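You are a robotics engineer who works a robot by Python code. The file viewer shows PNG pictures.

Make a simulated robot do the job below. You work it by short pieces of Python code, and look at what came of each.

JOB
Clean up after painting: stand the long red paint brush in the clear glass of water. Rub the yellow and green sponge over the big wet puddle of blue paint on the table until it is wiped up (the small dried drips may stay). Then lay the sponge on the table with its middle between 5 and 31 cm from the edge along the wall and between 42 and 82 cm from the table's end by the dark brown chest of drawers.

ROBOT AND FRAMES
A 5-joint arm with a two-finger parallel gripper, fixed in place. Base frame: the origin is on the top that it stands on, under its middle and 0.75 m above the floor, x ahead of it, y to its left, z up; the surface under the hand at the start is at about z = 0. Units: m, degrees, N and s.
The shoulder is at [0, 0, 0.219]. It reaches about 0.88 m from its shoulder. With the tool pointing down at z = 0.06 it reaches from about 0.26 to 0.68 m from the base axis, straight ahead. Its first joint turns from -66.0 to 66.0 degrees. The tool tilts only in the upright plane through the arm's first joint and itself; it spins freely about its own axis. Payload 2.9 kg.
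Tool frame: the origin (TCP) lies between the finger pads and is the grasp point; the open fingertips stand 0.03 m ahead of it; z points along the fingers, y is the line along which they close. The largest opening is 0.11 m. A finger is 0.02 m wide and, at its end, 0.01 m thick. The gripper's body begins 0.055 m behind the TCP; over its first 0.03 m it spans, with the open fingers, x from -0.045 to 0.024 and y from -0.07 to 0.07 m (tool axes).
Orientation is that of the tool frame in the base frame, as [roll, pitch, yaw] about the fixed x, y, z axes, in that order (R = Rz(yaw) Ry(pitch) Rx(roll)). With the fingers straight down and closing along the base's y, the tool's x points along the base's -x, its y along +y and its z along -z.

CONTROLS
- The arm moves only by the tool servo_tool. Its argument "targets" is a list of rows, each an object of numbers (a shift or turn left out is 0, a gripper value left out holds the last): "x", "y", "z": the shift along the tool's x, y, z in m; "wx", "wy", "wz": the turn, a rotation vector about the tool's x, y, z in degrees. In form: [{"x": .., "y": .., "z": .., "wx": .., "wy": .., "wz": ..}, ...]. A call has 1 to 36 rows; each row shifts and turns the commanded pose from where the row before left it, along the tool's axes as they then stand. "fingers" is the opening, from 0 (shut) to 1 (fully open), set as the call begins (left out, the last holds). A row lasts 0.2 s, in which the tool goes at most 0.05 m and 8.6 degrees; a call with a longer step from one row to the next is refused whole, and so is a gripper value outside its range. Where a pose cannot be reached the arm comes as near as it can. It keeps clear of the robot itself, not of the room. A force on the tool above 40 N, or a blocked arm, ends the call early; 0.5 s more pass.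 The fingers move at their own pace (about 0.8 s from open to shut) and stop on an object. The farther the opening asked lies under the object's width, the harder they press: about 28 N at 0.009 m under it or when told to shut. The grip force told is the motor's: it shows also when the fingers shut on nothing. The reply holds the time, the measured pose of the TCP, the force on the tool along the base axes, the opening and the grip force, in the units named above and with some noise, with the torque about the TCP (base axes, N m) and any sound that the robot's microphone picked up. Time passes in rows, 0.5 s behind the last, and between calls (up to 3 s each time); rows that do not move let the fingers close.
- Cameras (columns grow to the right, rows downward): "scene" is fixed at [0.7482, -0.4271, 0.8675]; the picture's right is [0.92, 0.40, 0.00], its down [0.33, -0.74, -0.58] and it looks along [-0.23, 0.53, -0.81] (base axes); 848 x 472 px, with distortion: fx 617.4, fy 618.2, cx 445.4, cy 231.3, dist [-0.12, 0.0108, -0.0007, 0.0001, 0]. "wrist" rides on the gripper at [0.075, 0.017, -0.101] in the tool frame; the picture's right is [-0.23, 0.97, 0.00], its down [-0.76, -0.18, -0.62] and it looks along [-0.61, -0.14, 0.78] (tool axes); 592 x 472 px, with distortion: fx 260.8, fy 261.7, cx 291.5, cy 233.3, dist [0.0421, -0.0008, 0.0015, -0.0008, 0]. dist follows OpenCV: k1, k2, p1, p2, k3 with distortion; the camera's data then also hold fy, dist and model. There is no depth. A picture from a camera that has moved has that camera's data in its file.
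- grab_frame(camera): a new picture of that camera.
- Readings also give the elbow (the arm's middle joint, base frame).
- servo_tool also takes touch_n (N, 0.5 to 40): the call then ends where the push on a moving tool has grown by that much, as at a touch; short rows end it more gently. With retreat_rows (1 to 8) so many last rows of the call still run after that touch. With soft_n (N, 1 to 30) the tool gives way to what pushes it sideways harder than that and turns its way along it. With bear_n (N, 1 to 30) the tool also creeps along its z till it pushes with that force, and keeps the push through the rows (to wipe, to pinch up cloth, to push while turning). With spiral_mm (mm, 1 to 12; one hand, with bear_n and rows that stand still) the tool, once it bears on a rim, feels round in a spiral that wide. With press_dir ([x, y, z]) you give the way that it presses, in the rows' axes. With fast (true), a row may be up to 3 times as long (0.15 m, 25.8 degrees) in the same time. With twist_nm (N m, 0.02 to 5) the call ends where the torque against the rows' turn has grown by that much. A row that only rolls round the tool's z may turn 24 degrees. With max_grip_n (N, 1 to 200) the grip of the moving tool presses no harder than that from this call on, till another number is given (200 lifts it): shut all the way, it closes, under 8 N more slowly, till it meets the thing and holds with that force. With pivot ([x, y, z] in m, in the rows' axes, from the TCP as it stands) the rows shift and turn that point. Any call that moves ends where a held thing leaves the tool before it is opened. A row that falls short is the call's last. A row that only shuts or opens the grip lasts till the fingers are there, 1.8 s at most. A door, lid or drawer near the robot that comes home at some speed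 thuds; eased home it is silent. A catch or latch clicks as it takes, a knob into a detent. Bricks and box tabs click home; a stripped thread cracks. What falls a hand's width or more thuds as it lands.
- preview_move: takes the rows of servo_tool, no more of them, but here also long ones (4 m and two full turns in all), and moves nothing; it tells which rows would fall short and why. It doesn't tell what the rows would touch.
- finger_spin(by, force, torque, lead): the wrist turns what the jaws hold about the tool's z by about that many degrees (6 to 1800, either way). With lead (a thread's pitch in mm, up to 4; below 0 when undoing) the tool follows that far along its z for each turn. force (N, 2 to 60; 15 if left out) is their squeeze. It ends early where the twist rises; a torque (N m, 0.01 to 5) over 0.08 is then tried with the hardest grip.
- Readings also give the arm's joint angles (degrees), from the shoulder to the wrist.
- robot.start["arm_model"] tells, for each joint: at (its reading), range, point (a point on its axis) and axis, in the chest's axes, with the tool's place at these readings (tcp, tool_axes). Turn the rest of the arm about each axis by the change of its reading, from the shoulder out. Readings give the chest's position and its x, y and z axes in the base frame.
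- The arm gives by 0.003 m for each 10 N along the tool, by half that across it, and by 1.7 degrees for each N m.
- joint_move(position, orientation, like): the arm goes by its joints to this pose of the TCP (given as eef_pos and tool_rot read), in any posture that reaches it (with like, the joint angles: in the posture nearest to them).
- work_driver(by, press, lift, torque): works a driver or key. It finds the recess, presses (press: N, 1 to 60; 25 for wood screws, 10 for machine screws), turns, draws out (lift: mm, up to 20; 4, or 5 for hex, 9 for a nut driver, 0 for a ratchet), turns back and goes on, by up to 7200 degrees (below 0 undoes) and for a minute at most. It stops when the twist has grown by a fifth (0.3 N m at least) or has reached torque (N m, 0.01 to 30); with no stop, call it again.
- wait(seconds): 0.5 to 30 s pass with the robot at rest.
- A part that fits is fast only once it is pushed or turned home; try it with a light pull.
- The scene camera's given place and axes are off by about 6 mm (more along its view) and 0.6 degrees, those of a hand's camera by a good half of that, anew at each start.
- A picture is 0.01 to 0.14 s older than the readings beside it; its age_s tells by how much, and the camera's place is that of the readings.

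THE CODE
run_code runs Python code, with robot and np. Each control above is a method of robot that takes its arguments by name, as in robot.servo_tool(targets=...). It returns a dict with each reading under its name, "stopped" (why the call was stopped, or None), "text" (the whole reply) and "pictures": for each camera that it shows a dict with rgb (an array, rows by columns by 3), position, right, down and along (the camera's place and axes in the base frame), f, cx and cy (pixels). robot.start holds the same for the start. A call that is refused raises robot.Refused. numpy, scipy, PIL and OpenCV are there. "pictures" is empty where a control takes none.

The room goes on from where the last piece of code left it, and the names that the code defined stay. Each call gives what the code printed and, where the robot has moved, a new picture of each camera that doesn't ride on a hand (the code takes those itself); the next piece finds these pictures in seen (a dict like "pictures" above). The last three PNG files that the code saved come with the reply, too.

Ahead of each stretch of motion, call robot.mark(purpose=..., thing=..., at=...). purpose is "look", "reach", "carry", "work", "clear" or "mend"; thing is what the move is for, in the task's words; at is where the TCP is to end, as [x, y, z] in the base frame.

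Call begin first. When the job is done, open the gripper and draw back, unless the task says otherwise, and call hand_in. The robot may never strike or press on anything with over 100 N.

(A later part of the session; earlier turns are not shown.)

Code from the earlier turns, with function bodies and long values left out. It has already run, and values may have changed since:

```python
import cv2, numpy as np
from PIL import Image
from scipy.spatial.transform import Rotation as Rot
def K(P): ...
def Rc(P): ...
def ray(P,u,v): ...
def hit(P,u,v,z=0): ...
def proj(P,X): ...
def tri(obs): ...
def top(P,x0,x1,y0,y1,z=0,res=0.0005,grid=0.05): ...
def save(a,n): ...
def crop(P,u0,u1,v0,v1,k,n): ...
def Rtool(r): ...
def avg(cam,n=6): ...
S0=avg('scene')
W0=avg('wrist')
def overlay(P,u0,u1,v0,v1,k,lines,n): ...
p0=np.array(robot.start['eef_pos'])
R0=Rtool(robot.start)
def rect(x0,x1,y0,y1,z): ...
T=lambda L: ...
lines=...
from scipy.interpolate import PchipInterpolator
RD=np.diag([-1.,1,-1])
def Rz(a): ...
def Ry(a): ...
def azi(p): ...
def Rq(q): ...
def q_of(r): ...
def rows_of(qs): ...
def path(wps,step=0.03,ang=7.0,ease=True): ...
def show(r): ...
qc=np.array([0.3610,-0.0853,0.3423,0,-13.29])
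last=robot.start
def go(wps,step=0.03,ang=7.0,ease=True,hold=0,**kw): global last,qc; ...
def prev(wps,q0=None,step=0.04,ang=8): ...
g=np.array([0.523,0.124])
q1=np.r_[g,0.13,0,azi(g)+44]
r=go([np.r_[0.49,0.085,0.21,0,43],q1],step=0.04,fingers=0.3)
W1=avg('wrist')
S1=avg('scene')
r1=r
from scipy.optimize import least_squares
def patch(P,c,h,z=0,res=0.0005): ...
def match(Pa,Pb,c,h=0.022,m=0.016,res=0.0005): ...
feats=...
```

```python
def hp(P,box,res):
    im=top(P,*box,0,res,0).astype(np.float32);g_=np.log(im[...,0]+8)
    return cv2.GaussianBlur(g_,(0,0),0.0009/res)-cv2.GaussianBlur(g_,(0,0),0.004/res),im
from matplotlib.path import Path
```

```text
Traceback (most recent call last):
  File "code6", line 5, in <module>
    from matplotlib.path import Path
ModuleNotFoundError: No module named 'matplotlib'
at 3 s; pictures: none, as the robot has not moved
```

```python
def matches(Pa,Pb,box=(0.2,0.8,-0.3,0.35),res=0.0005,h=0.016,m=0.016,st=0.016,thr=0.8):
    A,ia=hp(Pa,box,res);B,ib=hp(Pb,box,res);H=int(h/res);M=int(m/res);out=[]
    def okm(im):
        R_,G_,B_=im[...,0],im[...,1],im[...,2]
        return (R_>55)&(np.abs(R_-G_)<32)&(B_<G_+12)&(R_-B_<32)
    oa,ob=okm(ia),okm(ib)
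    for r_ in range(H+M,A.shape[0]-H-M,int(st/res)):
        for c_ in range(H+M,A.shape[1]-H-M,int(st/res)):
            x=box[0]+c_*res;y=box[3]-r_*res
            if (x-0.385)*0.70+(y-0.0)*0.71<0.022 and (x-0.385)*0.71-(y-0.0)*0.70>-0.026 and (x-0.385)*0.71-y*0.70<0.28: continue # board
            if np.hypot(x-0.49,y-0.02)<0.07: continue
            if oa[r_-H:r_+H,c_-H:c_+H].mean()<0.999: continue
            a=A[r_-H:r_+H,c_-H:c_+H]
            gy,gx=np.gradient(a);ev=np.linalg.eigvalsh([[np.sum(gx*gx),np.sum(gx*gy)],[np.sum(gx*gy),np.sum(gy*gy)]])
            if ev[0]<0.25*ev[1] or a.std()<0.008: continue
            C=cv2.matchTemplate(B[r_-H-M:r_+H+M,c_-H-M:c_+H+M],a,cv2.TM_CCOEFF_NORMED);_,mx,_,l=cv2.minMaxLoc(C)
            if mx<thr or min(l)<1 or max(l)>2*M-1: continue
            i,j=l[1],l[0]
            if ob[r_-H+i-M:r_+H+i-M,c_-H+j-M:c_+H+j-M].mean()<0.999: continue
            dj=0.5*(C[i,j-1]-C[i,j+1])/(C[i,j-1]-2*C[i,j]+C[i,j+1]);di=0.5*(C[i-1,j]-C[i+1,j])/(C[i-1,j]-2*C[i,j]+C[i+1,j])
            xb=x+(j+dj-M)*res;yb=y-(i+di-M)*res
            out.append(np.r_[proj(Pa,[x,y,0])[0],proj(Pb,[xb,yb,0])[0],x,y,xb-x,yb-y,mx])
    return np.array(out).reshape(-1,9)
def corr(P,e):
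    Q=dict(P);R=Rc(P);U,_,V=np.linalg.svd(R);R=U@V
    Q['position']=np.array(P['position'])+R.T@e[:3];R2=Rot.from_rotvec(e[3:6],degrees=True).as_matrix()@R
    Q['right'],Q['down'],Q['along']=R2;return Q
def hits(P,uv,z):
    n=cv2.undistortPoints(np.array(uv,float).reshape(-1,1,2),K(P),np.array(P['dist'],float))[:,0]
    d=np.c_[n,np.ones(len(n))]@Rc(P);o=np.array(P['position']);return o+d*((z-o[2])/d[:,2])[:,None]
def intool(P,r):
    R=Rtool(r);Q=dict(P);Q['position']=R.T@(P['position']-np.array(r['eef_pos']))
    for k in('right','down','along'):Q[k]=R.T@P[k]
    return Q
print([ (intool(P,r_)['position'],Rc(intool(P,r_))) for P,r_ in((W0,robot.start),(W1,r1))])
pairs=[('s',S0,'w',W0),('s',S1,'w',W1),('w',W0,'w',W1)]
MM=[matches(a,b) for _,a,_,b in pairs]
for m_ in MM: print(len(m_),np.median(m_[:,6:8],0),m_[:,6:8].std(0))
```

```text
[(array([ 0.0726,  0.0177, -0.1018]), array([[-0.2281,  0.9736, -0.002 ],
       [-0.7619, -0.1798, -0.6223],
       [-0.6063, -0.1405,  0.7827]])), (array([ 0.0752,  0.017 , -0.1016]), array([[-0.2272,  0.9738,  0.0016],
       [-0.7616, -0.1767, -0.6234],
       [-0.6068, -0.1429,  0.7819]]))]
117 [-0.0097  0.0051] [0.0021 0.0015]
30 [-0.0034  0.0089] [0.0017 0.0009]
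26 [0.0044 0.0044] [0.0003 0.0003]
at 3 s; pictures: none, as the robot has not moved
```

```python
WT=dict(W1);WT['position']=np.array([0.075,0.017,-0.101])
Rm=(Rc(intool(W0,robot.start))+Rc(intool(W1,r1)))/2;U,_,V=np.linalg.svd(Rm);WT['right'],WT['down'],WT['along']=U@V
FP=np.array([[.01,-.01645,.03],[-.01,-.01645,.03],[.01,.01645,.03]]);FU=np.array([[259.3,177.4],[268.8,205.2],[319.9,164.1]])
print(proj(WT,FP)-FU)
def solve(pairs,MM,usef=True):
    Ws=[];
    for ka,a,kb,b in pairs:
        for k,P in((ka,a),(kb,b)):
            if k=='w' and not any(P is x for x in Ws): Ws.append(P)
    def cam(k,P,x):
        if k=='s': return corr(P,x[:6])
        i=[P is y for y in Ws].index(True);return corr(P,x[6:12]+x[13+6*i:19+6*i])
    def f(x):
        o=[x[:6]/[.004,.004,.007,.4,.4,.4],x[6:12]/[.002,.002,.004,.25,.25,.25],[x[12]/.002],x[13:]/np.tile([.0005]*3+[.08]*3,len(Ws))]
        for (ka,a,kb,b),m_ in zip(pairs,MM):
            if len(m_): o.append(((hits(cam(ka,a,x),m_[:,:2],x[12])-hits(cam(kb,b,x),m_[:,2:4],x[12]))[:,:2]/.0006).ravel())
        if usef:o.append(((proj(corr(WT,x[6:12]),FP)-FU)/1.5).ravel())
        return np.concatenate(o)
    s_=least_squares(f,np.zeros(13+6*len(Ws)),loss='soft_l1',x_scale=np.r_[np.tile([.001]*3+[.1]*3,2),.001,np.tile([.001]*3+[.1]*3,len(Ws))])
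    print(s_.x[:13],'rms',np.sqrt(np.mean(s_.fun**2)),'finger',(proj(corr(WT,s_.x[6:12]),FP)-FU).ravel())
    return s_.x,(lambda k,P:cam(k,P,s_.x))
solve(pairs,MM,False)
X,cam=solve(pairs,MM)
Sc,W0c,W1c=cam('s',S1),cam('w',W0),cam('w',W1)
save(np.hstack([top(P,0.43,0.55,-0.04,0.08,z=0.09,res=0.00025,grid=0.02) for P in(Sc,W0c,W1c)]),'a.png')
save(np.hstack([top(P,0.46,0.66,0.0,0.2,z=0.004,res=0.00025,grid=0.02) for P in(Sc,W1c)]),'b.png')
WTc=corr(WT,X[6:12])
for uv in[(92,298),(504,231),(42,365),(574,297)]:
    o,d=ray(WTc,*uv);print(uv,o+d*(0.024-o[0])/d[0])
```

```text
[[ 0.4899  9.2355]
 [ 0.9369 10.1608]
 [-2.2136 10.1762]]
[-0.0029  0.0035  0.0021 -0.4956 -0.1092  0.1115  0.0003  0.0019 -0.0021
  0.2821 -0.0102  0.0689 -0.0007] rms 1.9629363441581642 finger [ 0.397   5.1893  0.7154  6.0114 -3.049   6.2612]
[-0.002   0.0057  0.0041 -0.5448 -0.0909  0.0939  0.      0.0046 -0.0003
  0.2561  0.005   0.0707  0.0009] rms 1.9486981390565596 finger [ 0.5075 -0.2319  0.9364  1.3484 -2.2076  0.4933]
(92, 298) [ 0.024  -0.0533 -0.056 ]
(504, 231) [ 0.024   0.0548 -0.0563]
(42, 365) [ 0.024  -0.0531 -0.0744]
(574, 297) [ 0.024   0.0548 -0.0745]
at 3 s; pictures: a.png, b.png
```

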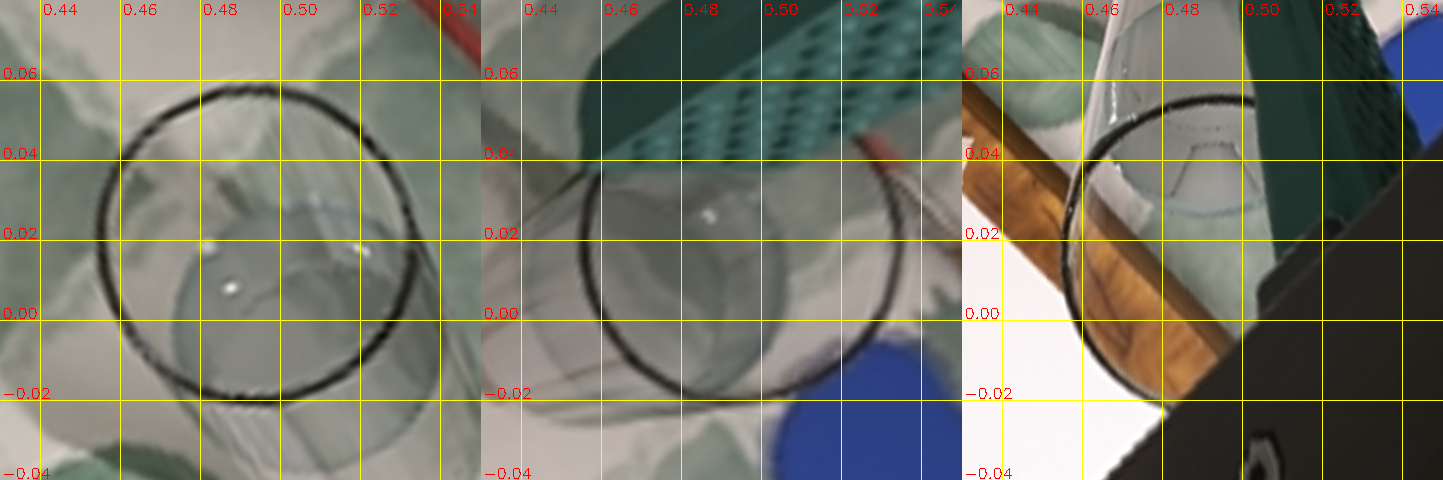

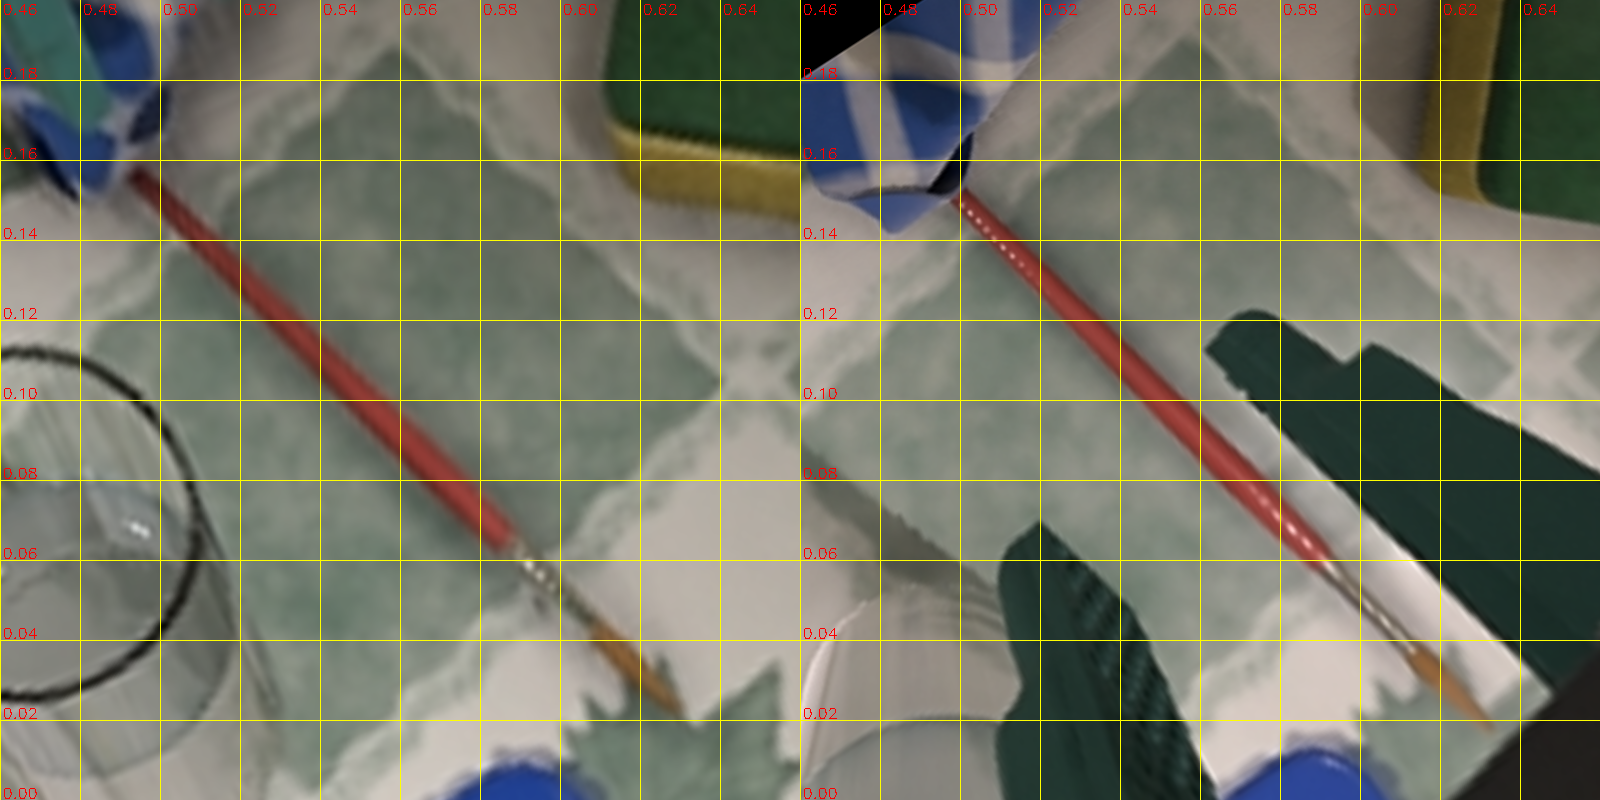

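```python
g=np.array([0.5245,0.1268])
robot.mark(purpose='reach',thing='long red paint brush',at=[g[0],g[1],0.032])
r=go([np.r_[g,0.07,0,azi(g)+44.8],np.r_[g,0.0318,0,azi(g)+44.8]],step=0.018)
W2=avg('wrist');S2=avg('scene');r2=r
crop(W2,0,592,0,472,2,'w2.png');crop(S2,360,560,130,340,5,'s2.png')
```

```text
{'t': 4.7, 'stopped': None, 'eef_pos': [0.5253, 0.1274, 0.032], 'tool_rot': [180.0, 0.0, 135.5], 'force': [-0.2, -0.5, -0.6], 'ft_torque': [0.02, 0.01, 0.0], 'gripper_width': 0.0329, 'finger_force': 0.0, 'joint angles': [-13.5, 46.0, 0.0, 85.0, 0.0, 49.1, 58.0]} q [ 0.5253  0.1274  0.032   0.     58.1326]
  | joints allow a turn about the tool's z of: [110.0, -230.0]
at 5 s; pictures: scene, w2.png, s2.png
```

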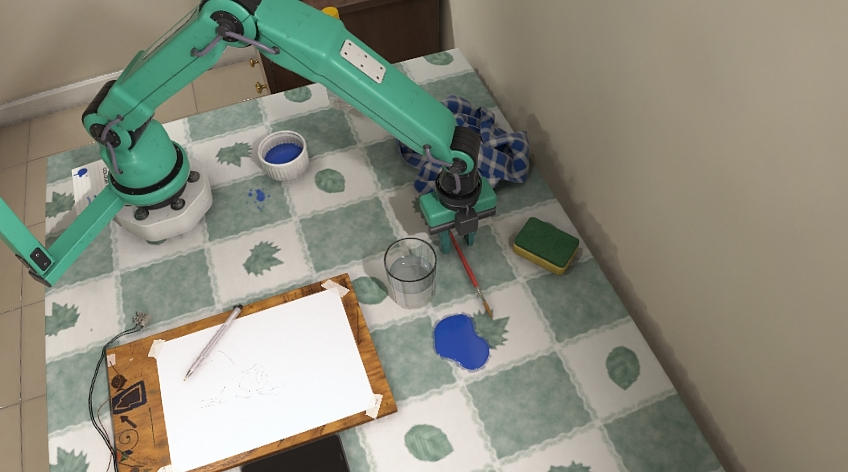

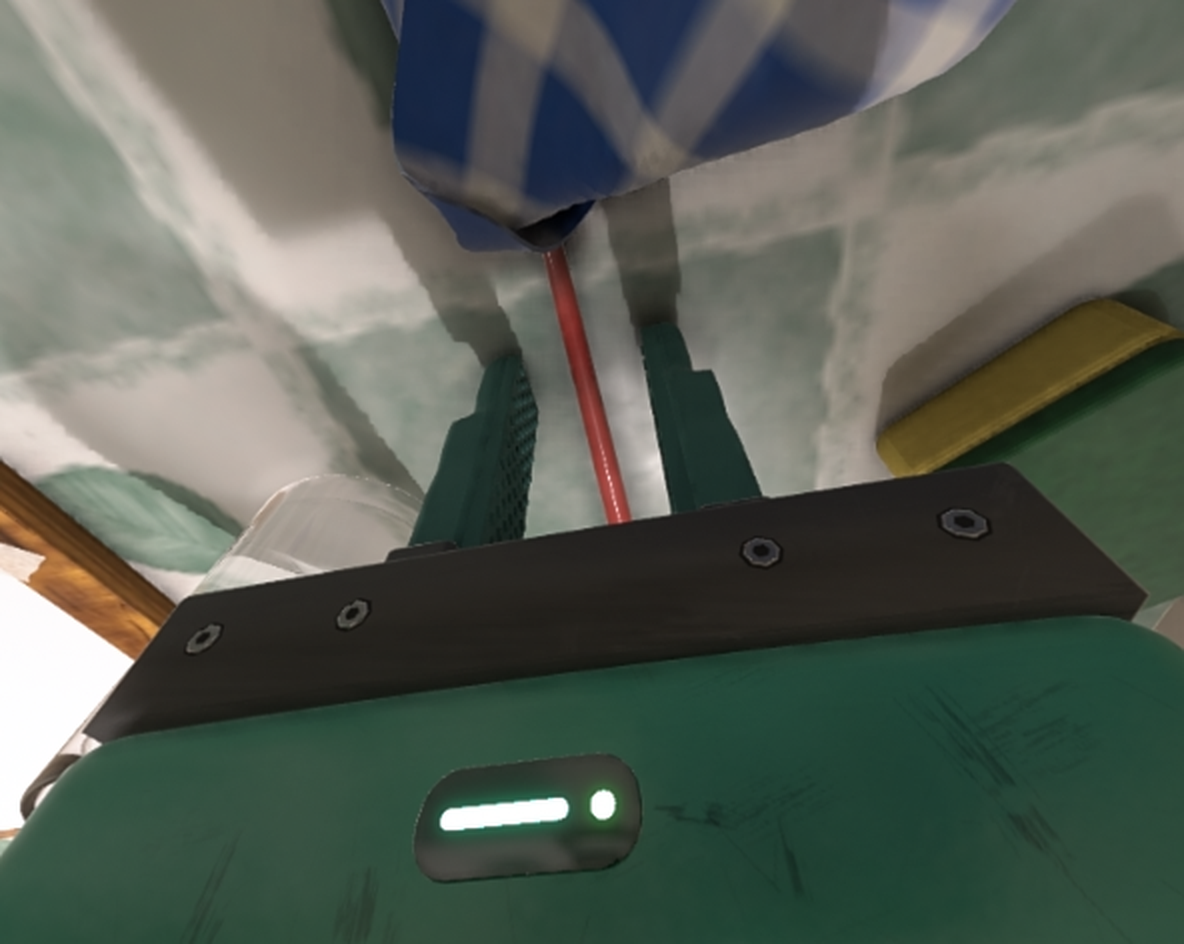

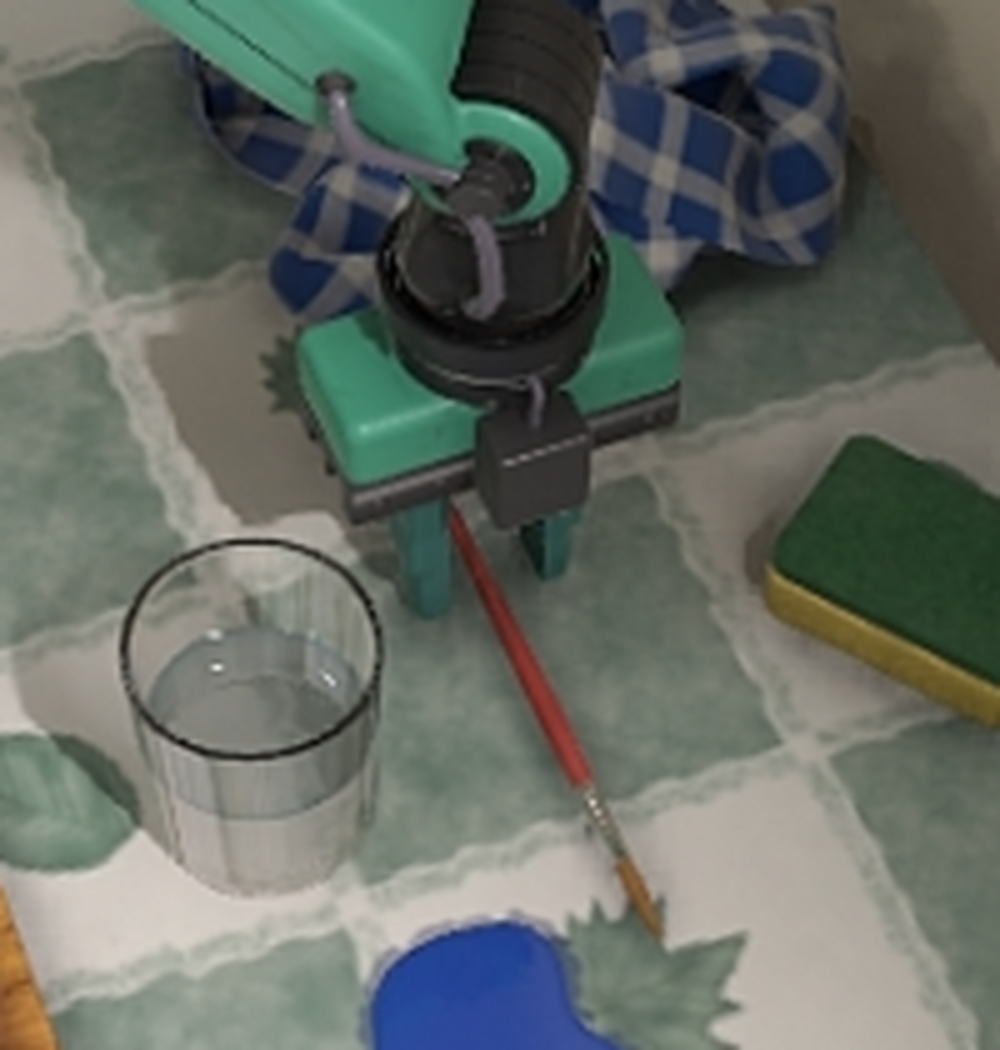

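```python
q=qc.copy();q[:3]+=[-0.0009,-0.0009,-0.0010]
r=robot.servo_tool(targets=rows_of([qc,q])+[{'x':0.0}]*3,fingers=0.0);qc=q;last=r;show(r)
W3=avg('wrist');S3=avg('scene');r3=r
crop(W3,200,400,90,290,5,'w2.png');crop(S3,360,560,130,340,5,'s2.png')
```

```text
{'t': 5.5, 'stopped': None, 'eef_pos': [0.5251, 0.1257, 0.0317], 'tool_rot': [180.0, -0.1, 135.0], 'force': [0.1, 0.2, -0.3], 'ft_torque': [0.01, 0.01, -0.02], 'gripper_width': 0.0051, 'finger_force': 27.8, 'joint angles': [-13.4, 46.0, 0.0, 85.2, 0.0, 48.8, 58.4]} q [ 0.5251  0.1257  0.0317 -0.0523 58.4622]
  | mean force: [0.02, 0.19, -0.23]
  | joints allow a turn about the tool's z of: [110.0, -230.0]
at 6 s; pictures: scene, w2.png, s2.png
```

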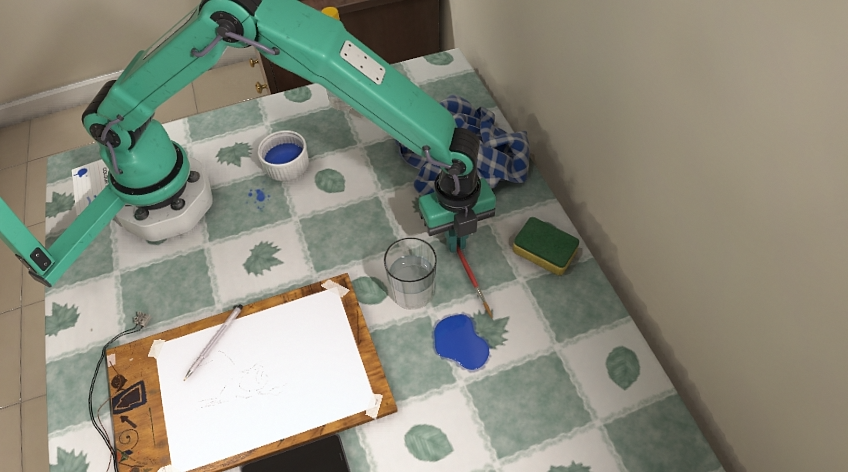

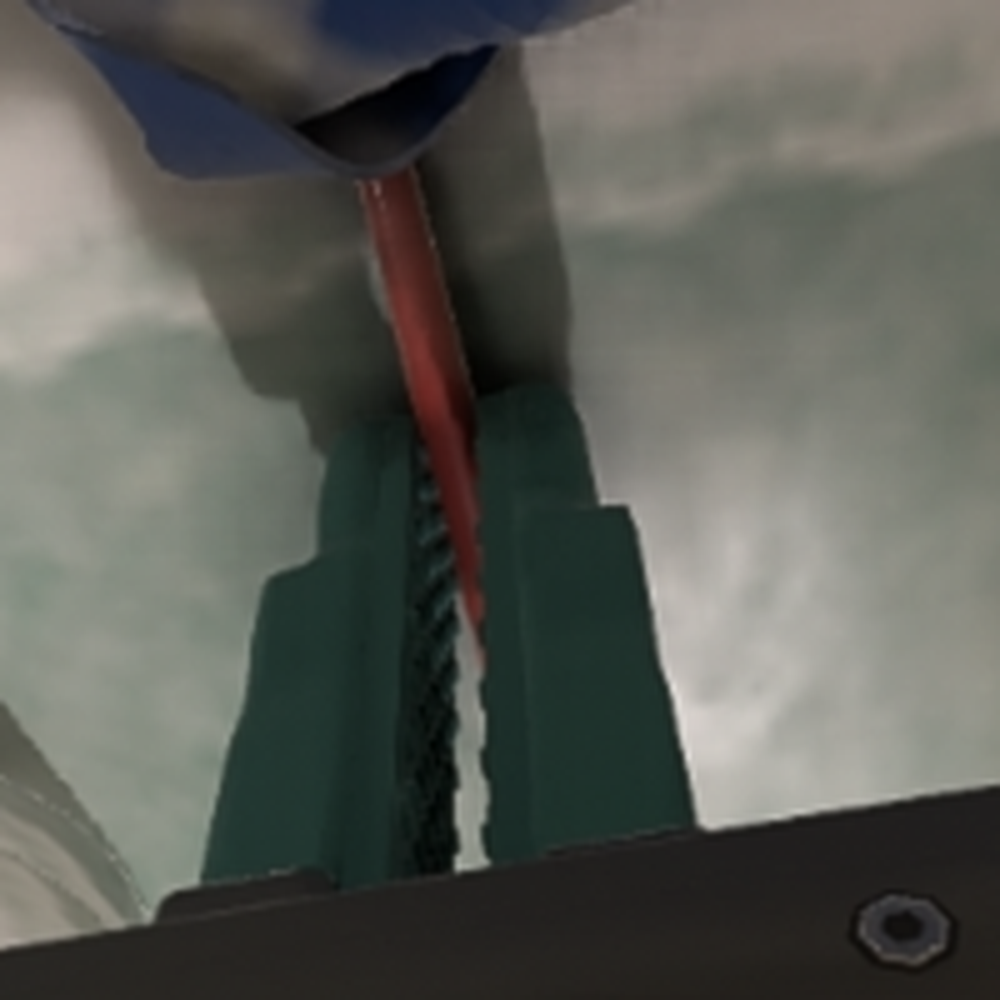

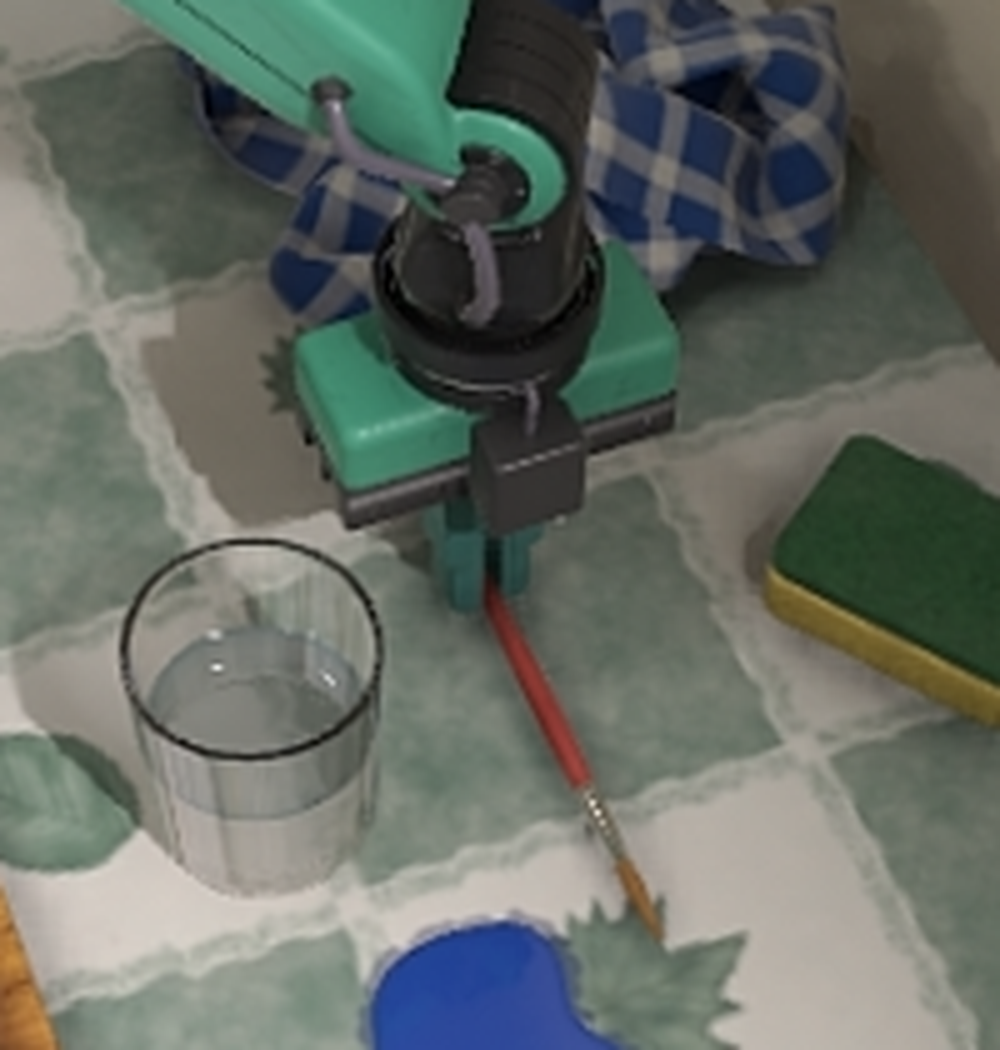

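```python
robot.mark(purpose='carry',thing='long red paint brush',at=[0.53,0.02,0.15])
a=np.array([.7071,-.7071,0]);n=np.array([.7071,.7071,0]);p=qc[:3].copy()
def wp(al,nn,dz):
    x=p+a*al+n*nn+[0,0,dz];return np.r_[x,0,azi(x)+45]
r=go([wp(0.025,0.007,0.003),wp(0.06,0.014,0.006)],step=0.014)
W4=avg('wrist');S4=avg('scene');r4=r
crop(W4,0,592,0,472,2,'w2.png');crop(S4,360,580,150,380,5,'s2.png')
```

```text
{'t': 7.2, 'stopped': None, 'eef_pos': [0.5767, 0.0921, 0.0367], 'tool_rot': [180.0, -0.1, 135.0], 'force': [-0.7, -0.4, 0.2], 'ft_torque': [0.03, -0.02, 0.02], 'gripper_width': 0.0051, 'finger_force': 28.1, 'joint angles': [-9.1, 52.1, 0.0, 72.0, 0.0, 55.9, 54.1]} q [ 0.5767  0.0921  0.0367 -0.0587 54.0735]
  | joints allow a turn about the tool's z of: [110.0, -220.0]
at 7 s; pictures: scene, w2.png, s2.png
```

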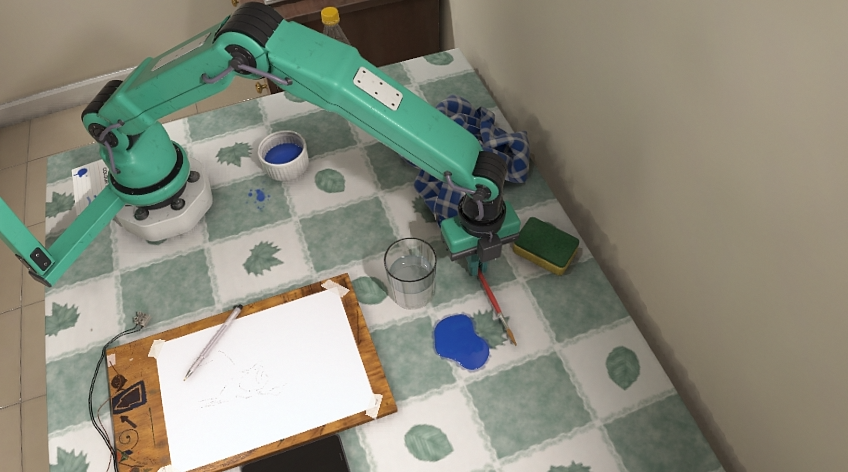

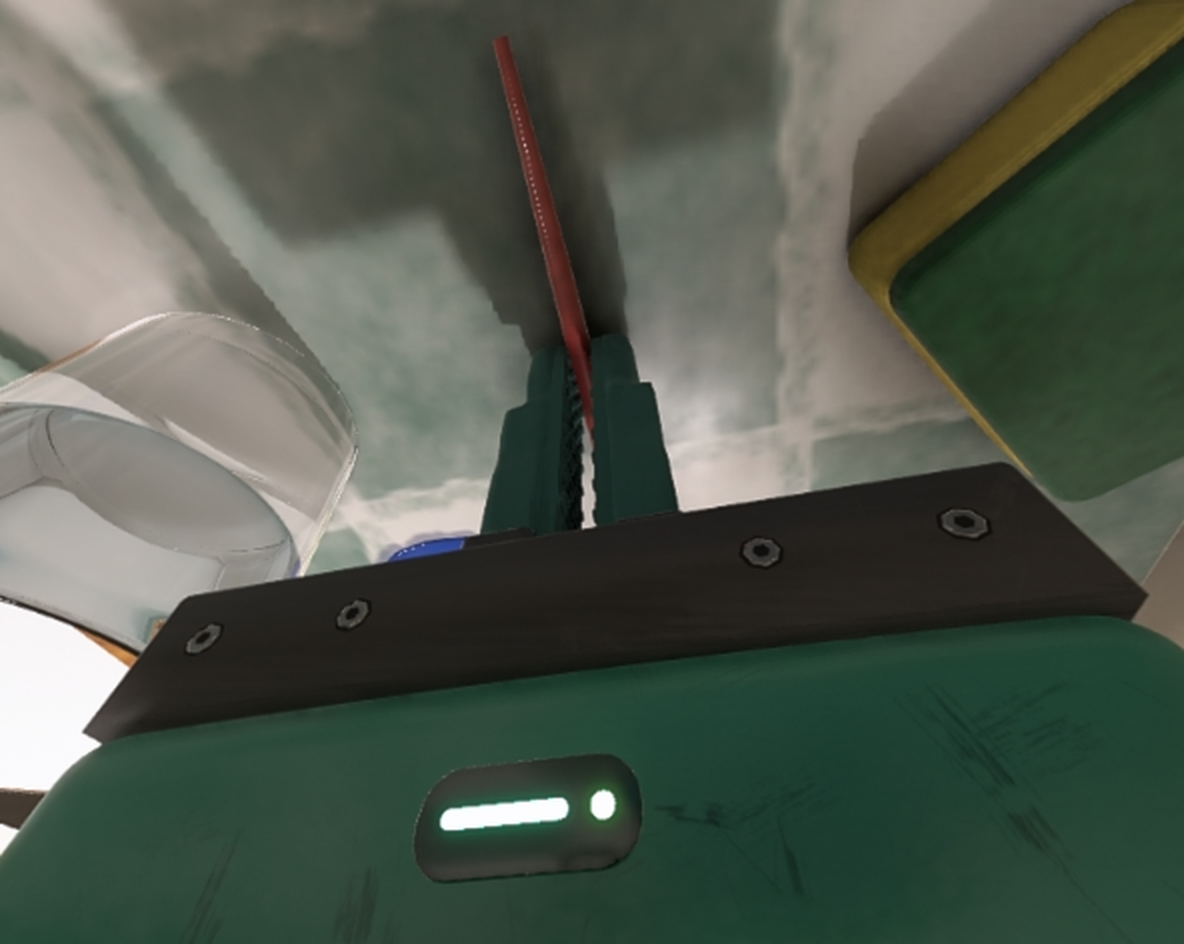

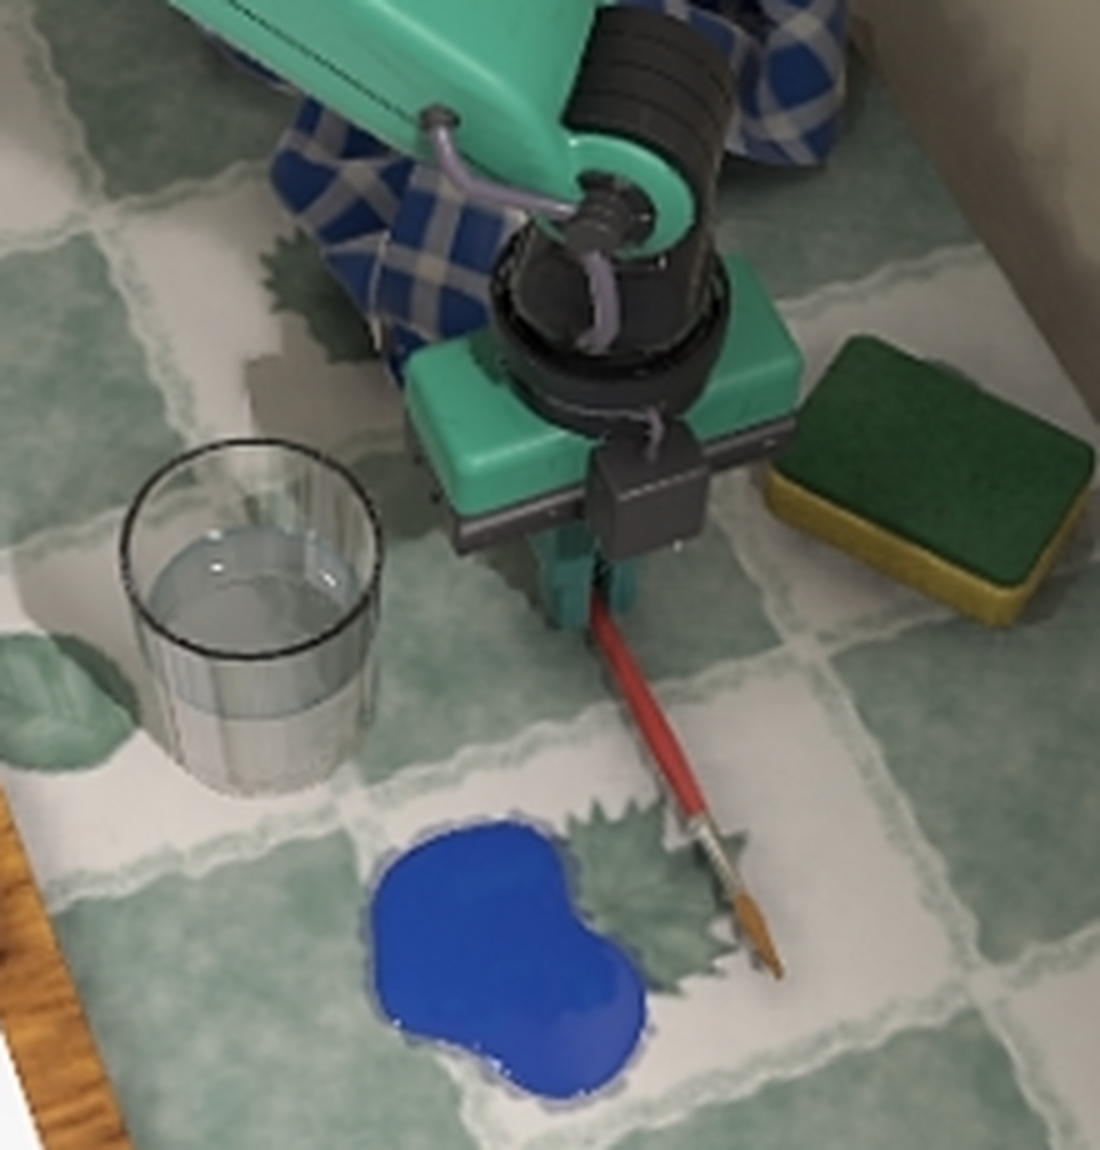

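```python
pairs=[('s',S0,'w',W0),('s',S1,'w',W1),('w',W0,'w',W1),('w',W1,'w',W2),('w',W1,'w',W4),('s',S0,'w',W2),('s',S0,'w',W4)]
MM=[matches(a_,b_) for _,a_,_,b_ in pairs]
MM=[m_[np.linalg.norm(m_[:,6:8]-np.median(m_[:,6:8],0),axis=1)<0.004] if len(m_) else m_ for m_ in MM]
print([len(m_) for m_ in MM])
X,cam=solve(pairs,MM)
Sc,W1c,W4c=cam('s',S4),cam('w',W1),cam('w',W4);WTc=corr(WT,X[6:12])
G=np.array([0.494,0.018])
def circ(c,r_,z): t=np.linspace(0,2*np.pi,60);return np.c_[c[0]+r_*np.cos(t),c[1]+r_*np.sin(t),np.full(60,z)]
L=[(circ(G,.033,0.0),(255,0,0)),(circ(G,.030,0.012),(255,255,0)),(circ(G,.034,0.055),(0,255,255))]
overlay(Sc,375,450,230,315,12,L+[(circ(G,.039,0.092),(255,0,255))],'a.png')
overlay(W1c,120,270,160,300,7,L+[(circ(G,.039,0.092),(255,0,255))],'b.png')
overlay(W4c,0,200,140,340,5,L,'c.png')
o,d=ray(WTc,250,18.5);print('end',o+d*(0.027-o[2])/d[2],o+d*(0-o[1])/d[1])
St=intool(Sc,r4);o,d=ray(St,360+780/5-.4,150+978/5-.4);print('tip',o+d*(0.027-o[2])/d[2])
```

```text
[116, 29, 26, 15, 1, 4, 2]
[-0.0014  0.0055  0.0024 -0.515  -0.092   0.0921 -0.      0.0046 -0.0004
  0.2863  0.0145  0.0535  0.0005] rms 0.4103315643866354 finger [ 0.7125 -0.2654  1.1293  1.2827 -2.0501  0.4518]
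end [0.0751 0.0007 0.027 ] [0.0753 0.     0.0325]
tip [-0.1481  0.0016  0.027 ]
at 7 s; pictures: a.png, b.png, c.png
```

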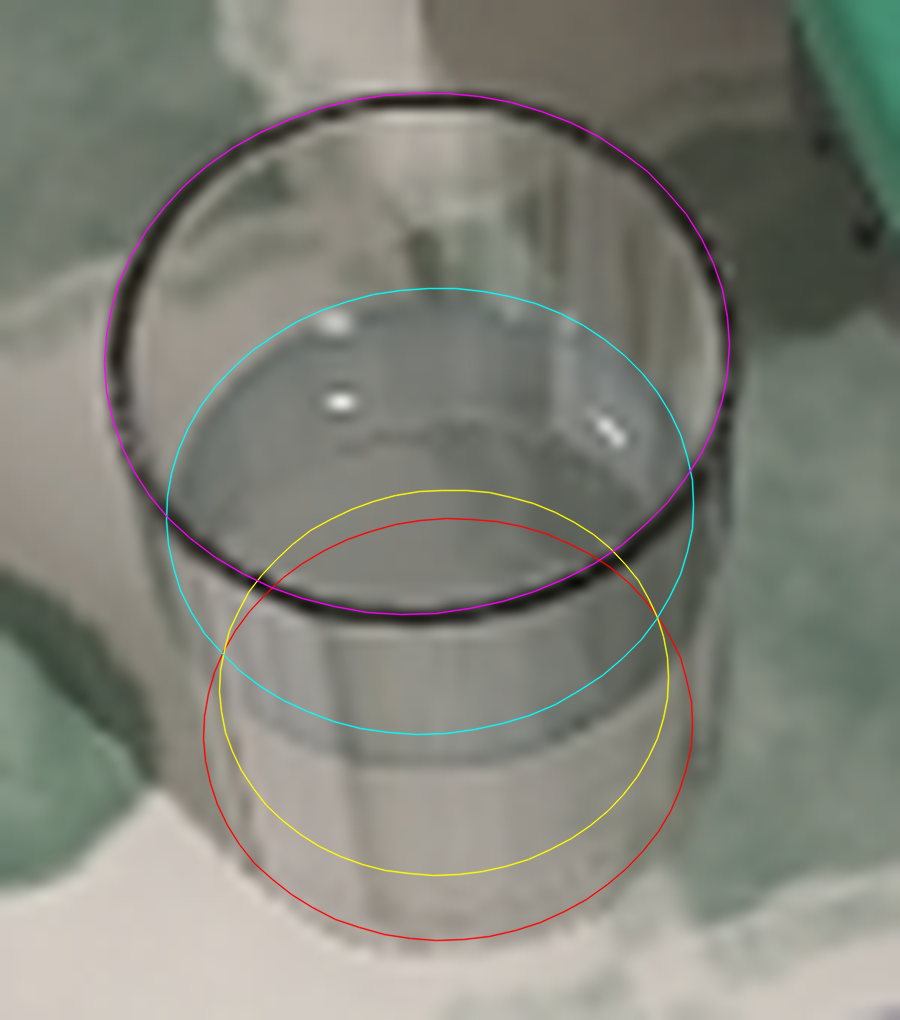

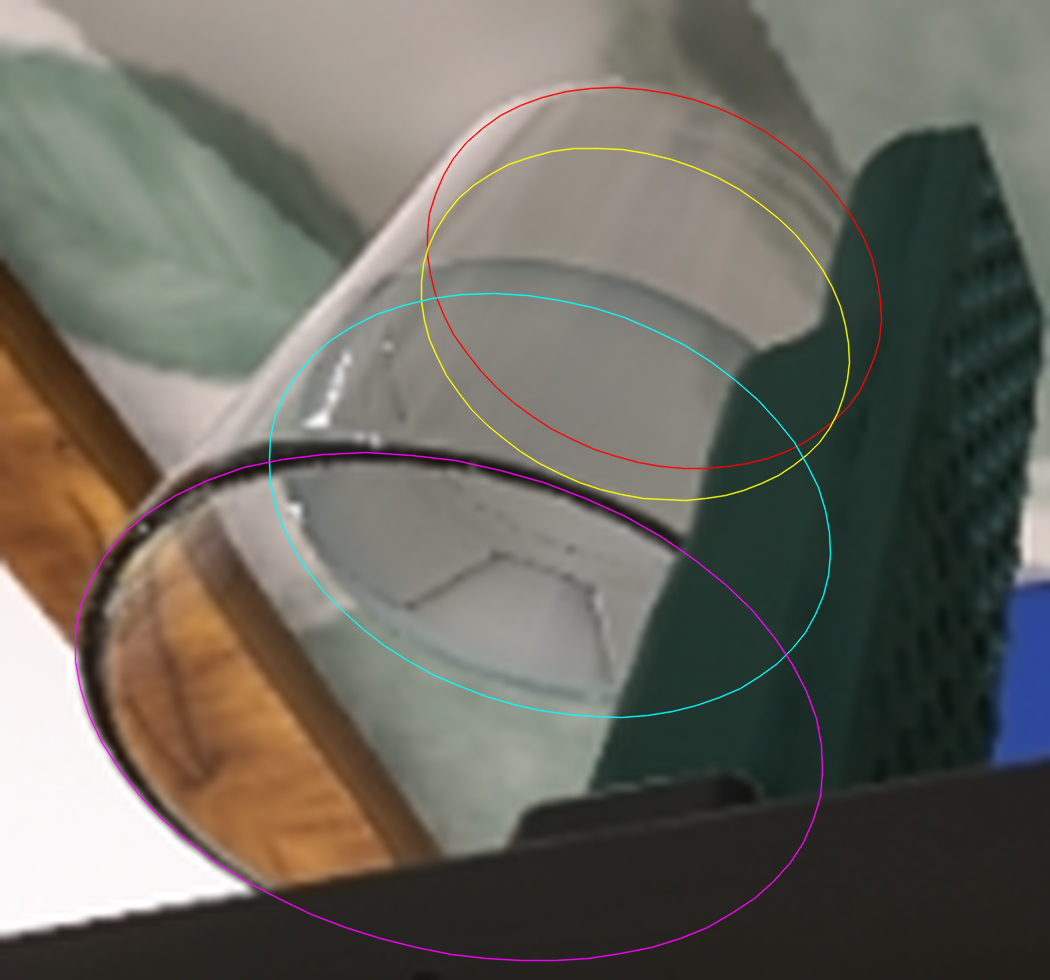

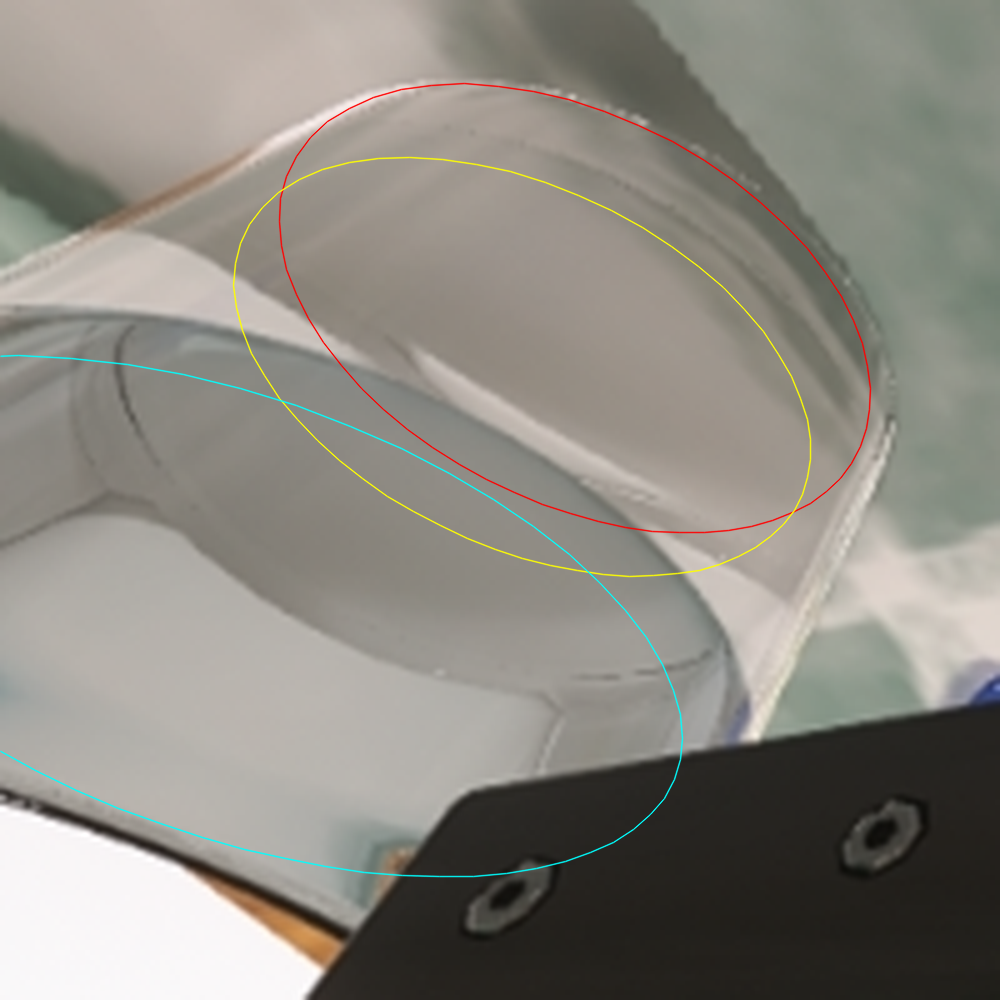

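```python
G=np.array([0.4945,0.0185]);TIP=np.array([-0.148,0.001,0.027]);END=np.array([0.075,0,0.027])
def q_tip(t,tilt,j7,off=None):
    off=TIP if off is None else off
    q=np.r_[t,tilt,j7].astype(float)
    for _ in range(40): q[:3]=np.array(t)-Rq(q)@off
    return q
pt=lambda q,o:q[:3]+Rq(q)@np.array(o)
qa=q_tip([G[0],G[1]+0.004,0.108],84,157)
qb=q_tip([G[0]+0.002,G[1]-0.016,0.02],90,150)
qf=q_tip([G[0]+0.003,G[1]-0.021,0.004],90,150)
WP=[np.r_[0.577,0.092,0.10,6,60],np.r_[0.545,0.09,0.21,38,100],np.r_[0.503,0.085,0.262,70,141],qa]
for q in path([qc]+WP,0.035,7.5): print(q,'tip',pt(q,TIP),'dG',round(np.hypot(*(pt(q,TIP)[:2]-G)),3))
print(qb,qf,pt(qf,END))
prev(WP+[qb,qf])
```

```text
[ 0.5759  0.0934  0.0368  0.     54.2091] tip [ 0.6813 -0.0106  0.0098] dG 0.189
[ 0.5766  0.093   0.0554  1.4533 55.5117] tip [ 0.6801 -0.0133  0.0306] dG 0.188
[ 0.577   0.0922  0.0892  4.5702 58.5318] tip [ 0.6758 -0.0193  0.0685] dG 0.185
[ 0.5762  0.0917  0.1189  9.3115 63.6314] tip [ 0.6662 -0.0278  0.103 ] dG 0.178
[ 0.5729  0.0913  0.1404 13.9894 69.1886] tip [ 0.6524 -0.0357  0.1271] dG 0.167
[ 0.5685  0.0911  0.1575 18.5424 74.8766] tip [ 0.6366 -0.0424  0.1445] dG 0.155
[ 0.5634  0.0909  0.172  23.0283 80.6313] tip [ 0.6198 -0.0478  0.157 ] dG 0.142
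[ 0.5579  0.0907  0.1847 27.4814 86.4158] tip [ 0.6029 -0.0516  0.1655] dG 0.129
[ 0.5523  0.0904  0.196  31.9288 92.2021] tip [ 0.5864 -0.0539  0.1706] dG 0.117
[ 0.5469  0.0901  0.2064 36.3977 97.9623] tip [ 0.571  -0.0546  0.1731] dG 0.106
[  0.5417   0.0897   0.2165  40.8926 103.688 ] tip [ 0.5573 -0.0537  0.1738] dG 0.096
[  0.5366   0.0893   0.2266  45.3403 109.4439] tip [ 0.545  -0.0511  0.1733] dG 0.086
[  0.5315   0.0887   0.2365  49.7572 115.2184] tip [ 0.5343 -0.047   0.1716] dG 0.077
[  0.526    0.0881   0.2454  54.1686 120.9925] tip [ 0.5252 -0.0412  0.1685] dG 0.067
[  0.5202   0.0874   0.2529  58.6    126.7472] tip [ 0.5176 -0.0339  0.1639] dG 0.057
[  0.5139   0.0866   0.2585  63.0769 132.4631] tip [ 0.5116 -0.0252  0.1578] dG 0.047
[  0.5069   0.0856   0.2616  67.6246 138.1198] tip [ 0.507  -0.0154  0.15  ] dG 0.036
[  0.4989   0.0843   0.2614  72.2671 143.6938] tip [ 0.5034 -0.0046  0.1402] dG 0.025
[  0.489    0.0822   0.2572  77.0052 149.1709] tip [0.4996 0.0062 0.1278] dG 0.013
[  0.4777   0.0796   0.2499  81.8172 154.5799] tip [0.4959 0.0173 0.1142] dG 0.002
[  0.4724   0.0784   0.2459  84.     157.    ] tip [0.4945 0.0225 0.108 ] dG 0.004
[  0.4582   0.0722   0.1477  90.     150.    ] [  0.4599   0.0676   0.1317  90.     150.    ] [0.4811 0.1087 0.1966]
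21 every row is in reach
at 7 s; pictures: scene
```

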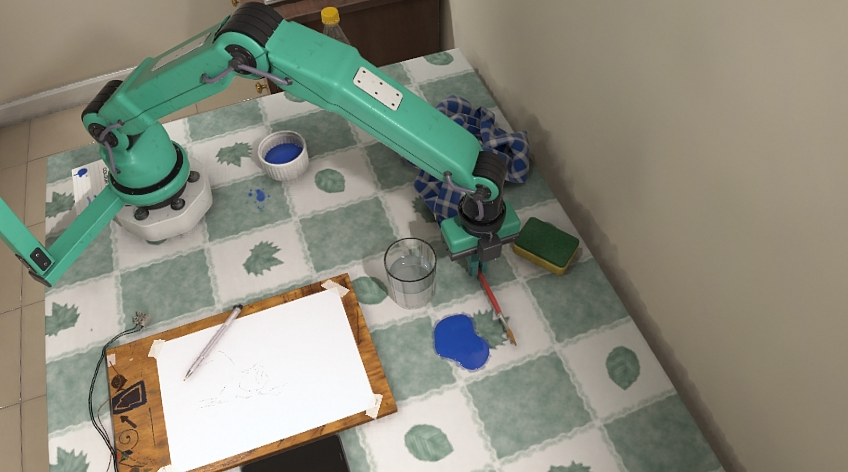

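```python
robot.mark(purpose='carry',thing='long red paint brush',at=[float(v) for v in qf[:3].round(3)])
r=go(WP,step=0.035,ang=7.5)
W5=avg('wrist');S5=avg('scene');r5=r
qm=q_of(r)
overlay(cam('s',S5),330,500,90,320,5,[(np.array([pt(qm,TIP)]),(255,255,0)),(np.array([pt(qm,END)]),(255,255,0)),(circ(G,.039,0.09),(255,0,255))],'a.png')
crop(W5,0,592,0,472,2,'w2.png');print(pt(qm,TIP))
```

```text
{'t': 11.8, 'stopped': None, 'eef_pos': [0.473, 0.0781, 0.2475], 'tool_rot': [104.7, -66.2, 86.1], 'force': [0.8, -0.3, 0.5], 'ft_torque': [0.0, -0.02, 0.0], 'gripper_width': 0.0051, 'finger_force': 27.6, 'joint angles': [-9.4, 10.0, 0.0, 140.6, 0.0, -54.8, 156.9]} q [  0.473    0.0781   0.2475  84.1224 156.8736]
  | joints allow a turn about the tool's z of: [10.0, -330.0]
[0.4954 0.022  0.1097]
at 12 s; pictures: scene, a.png, w2.png
```

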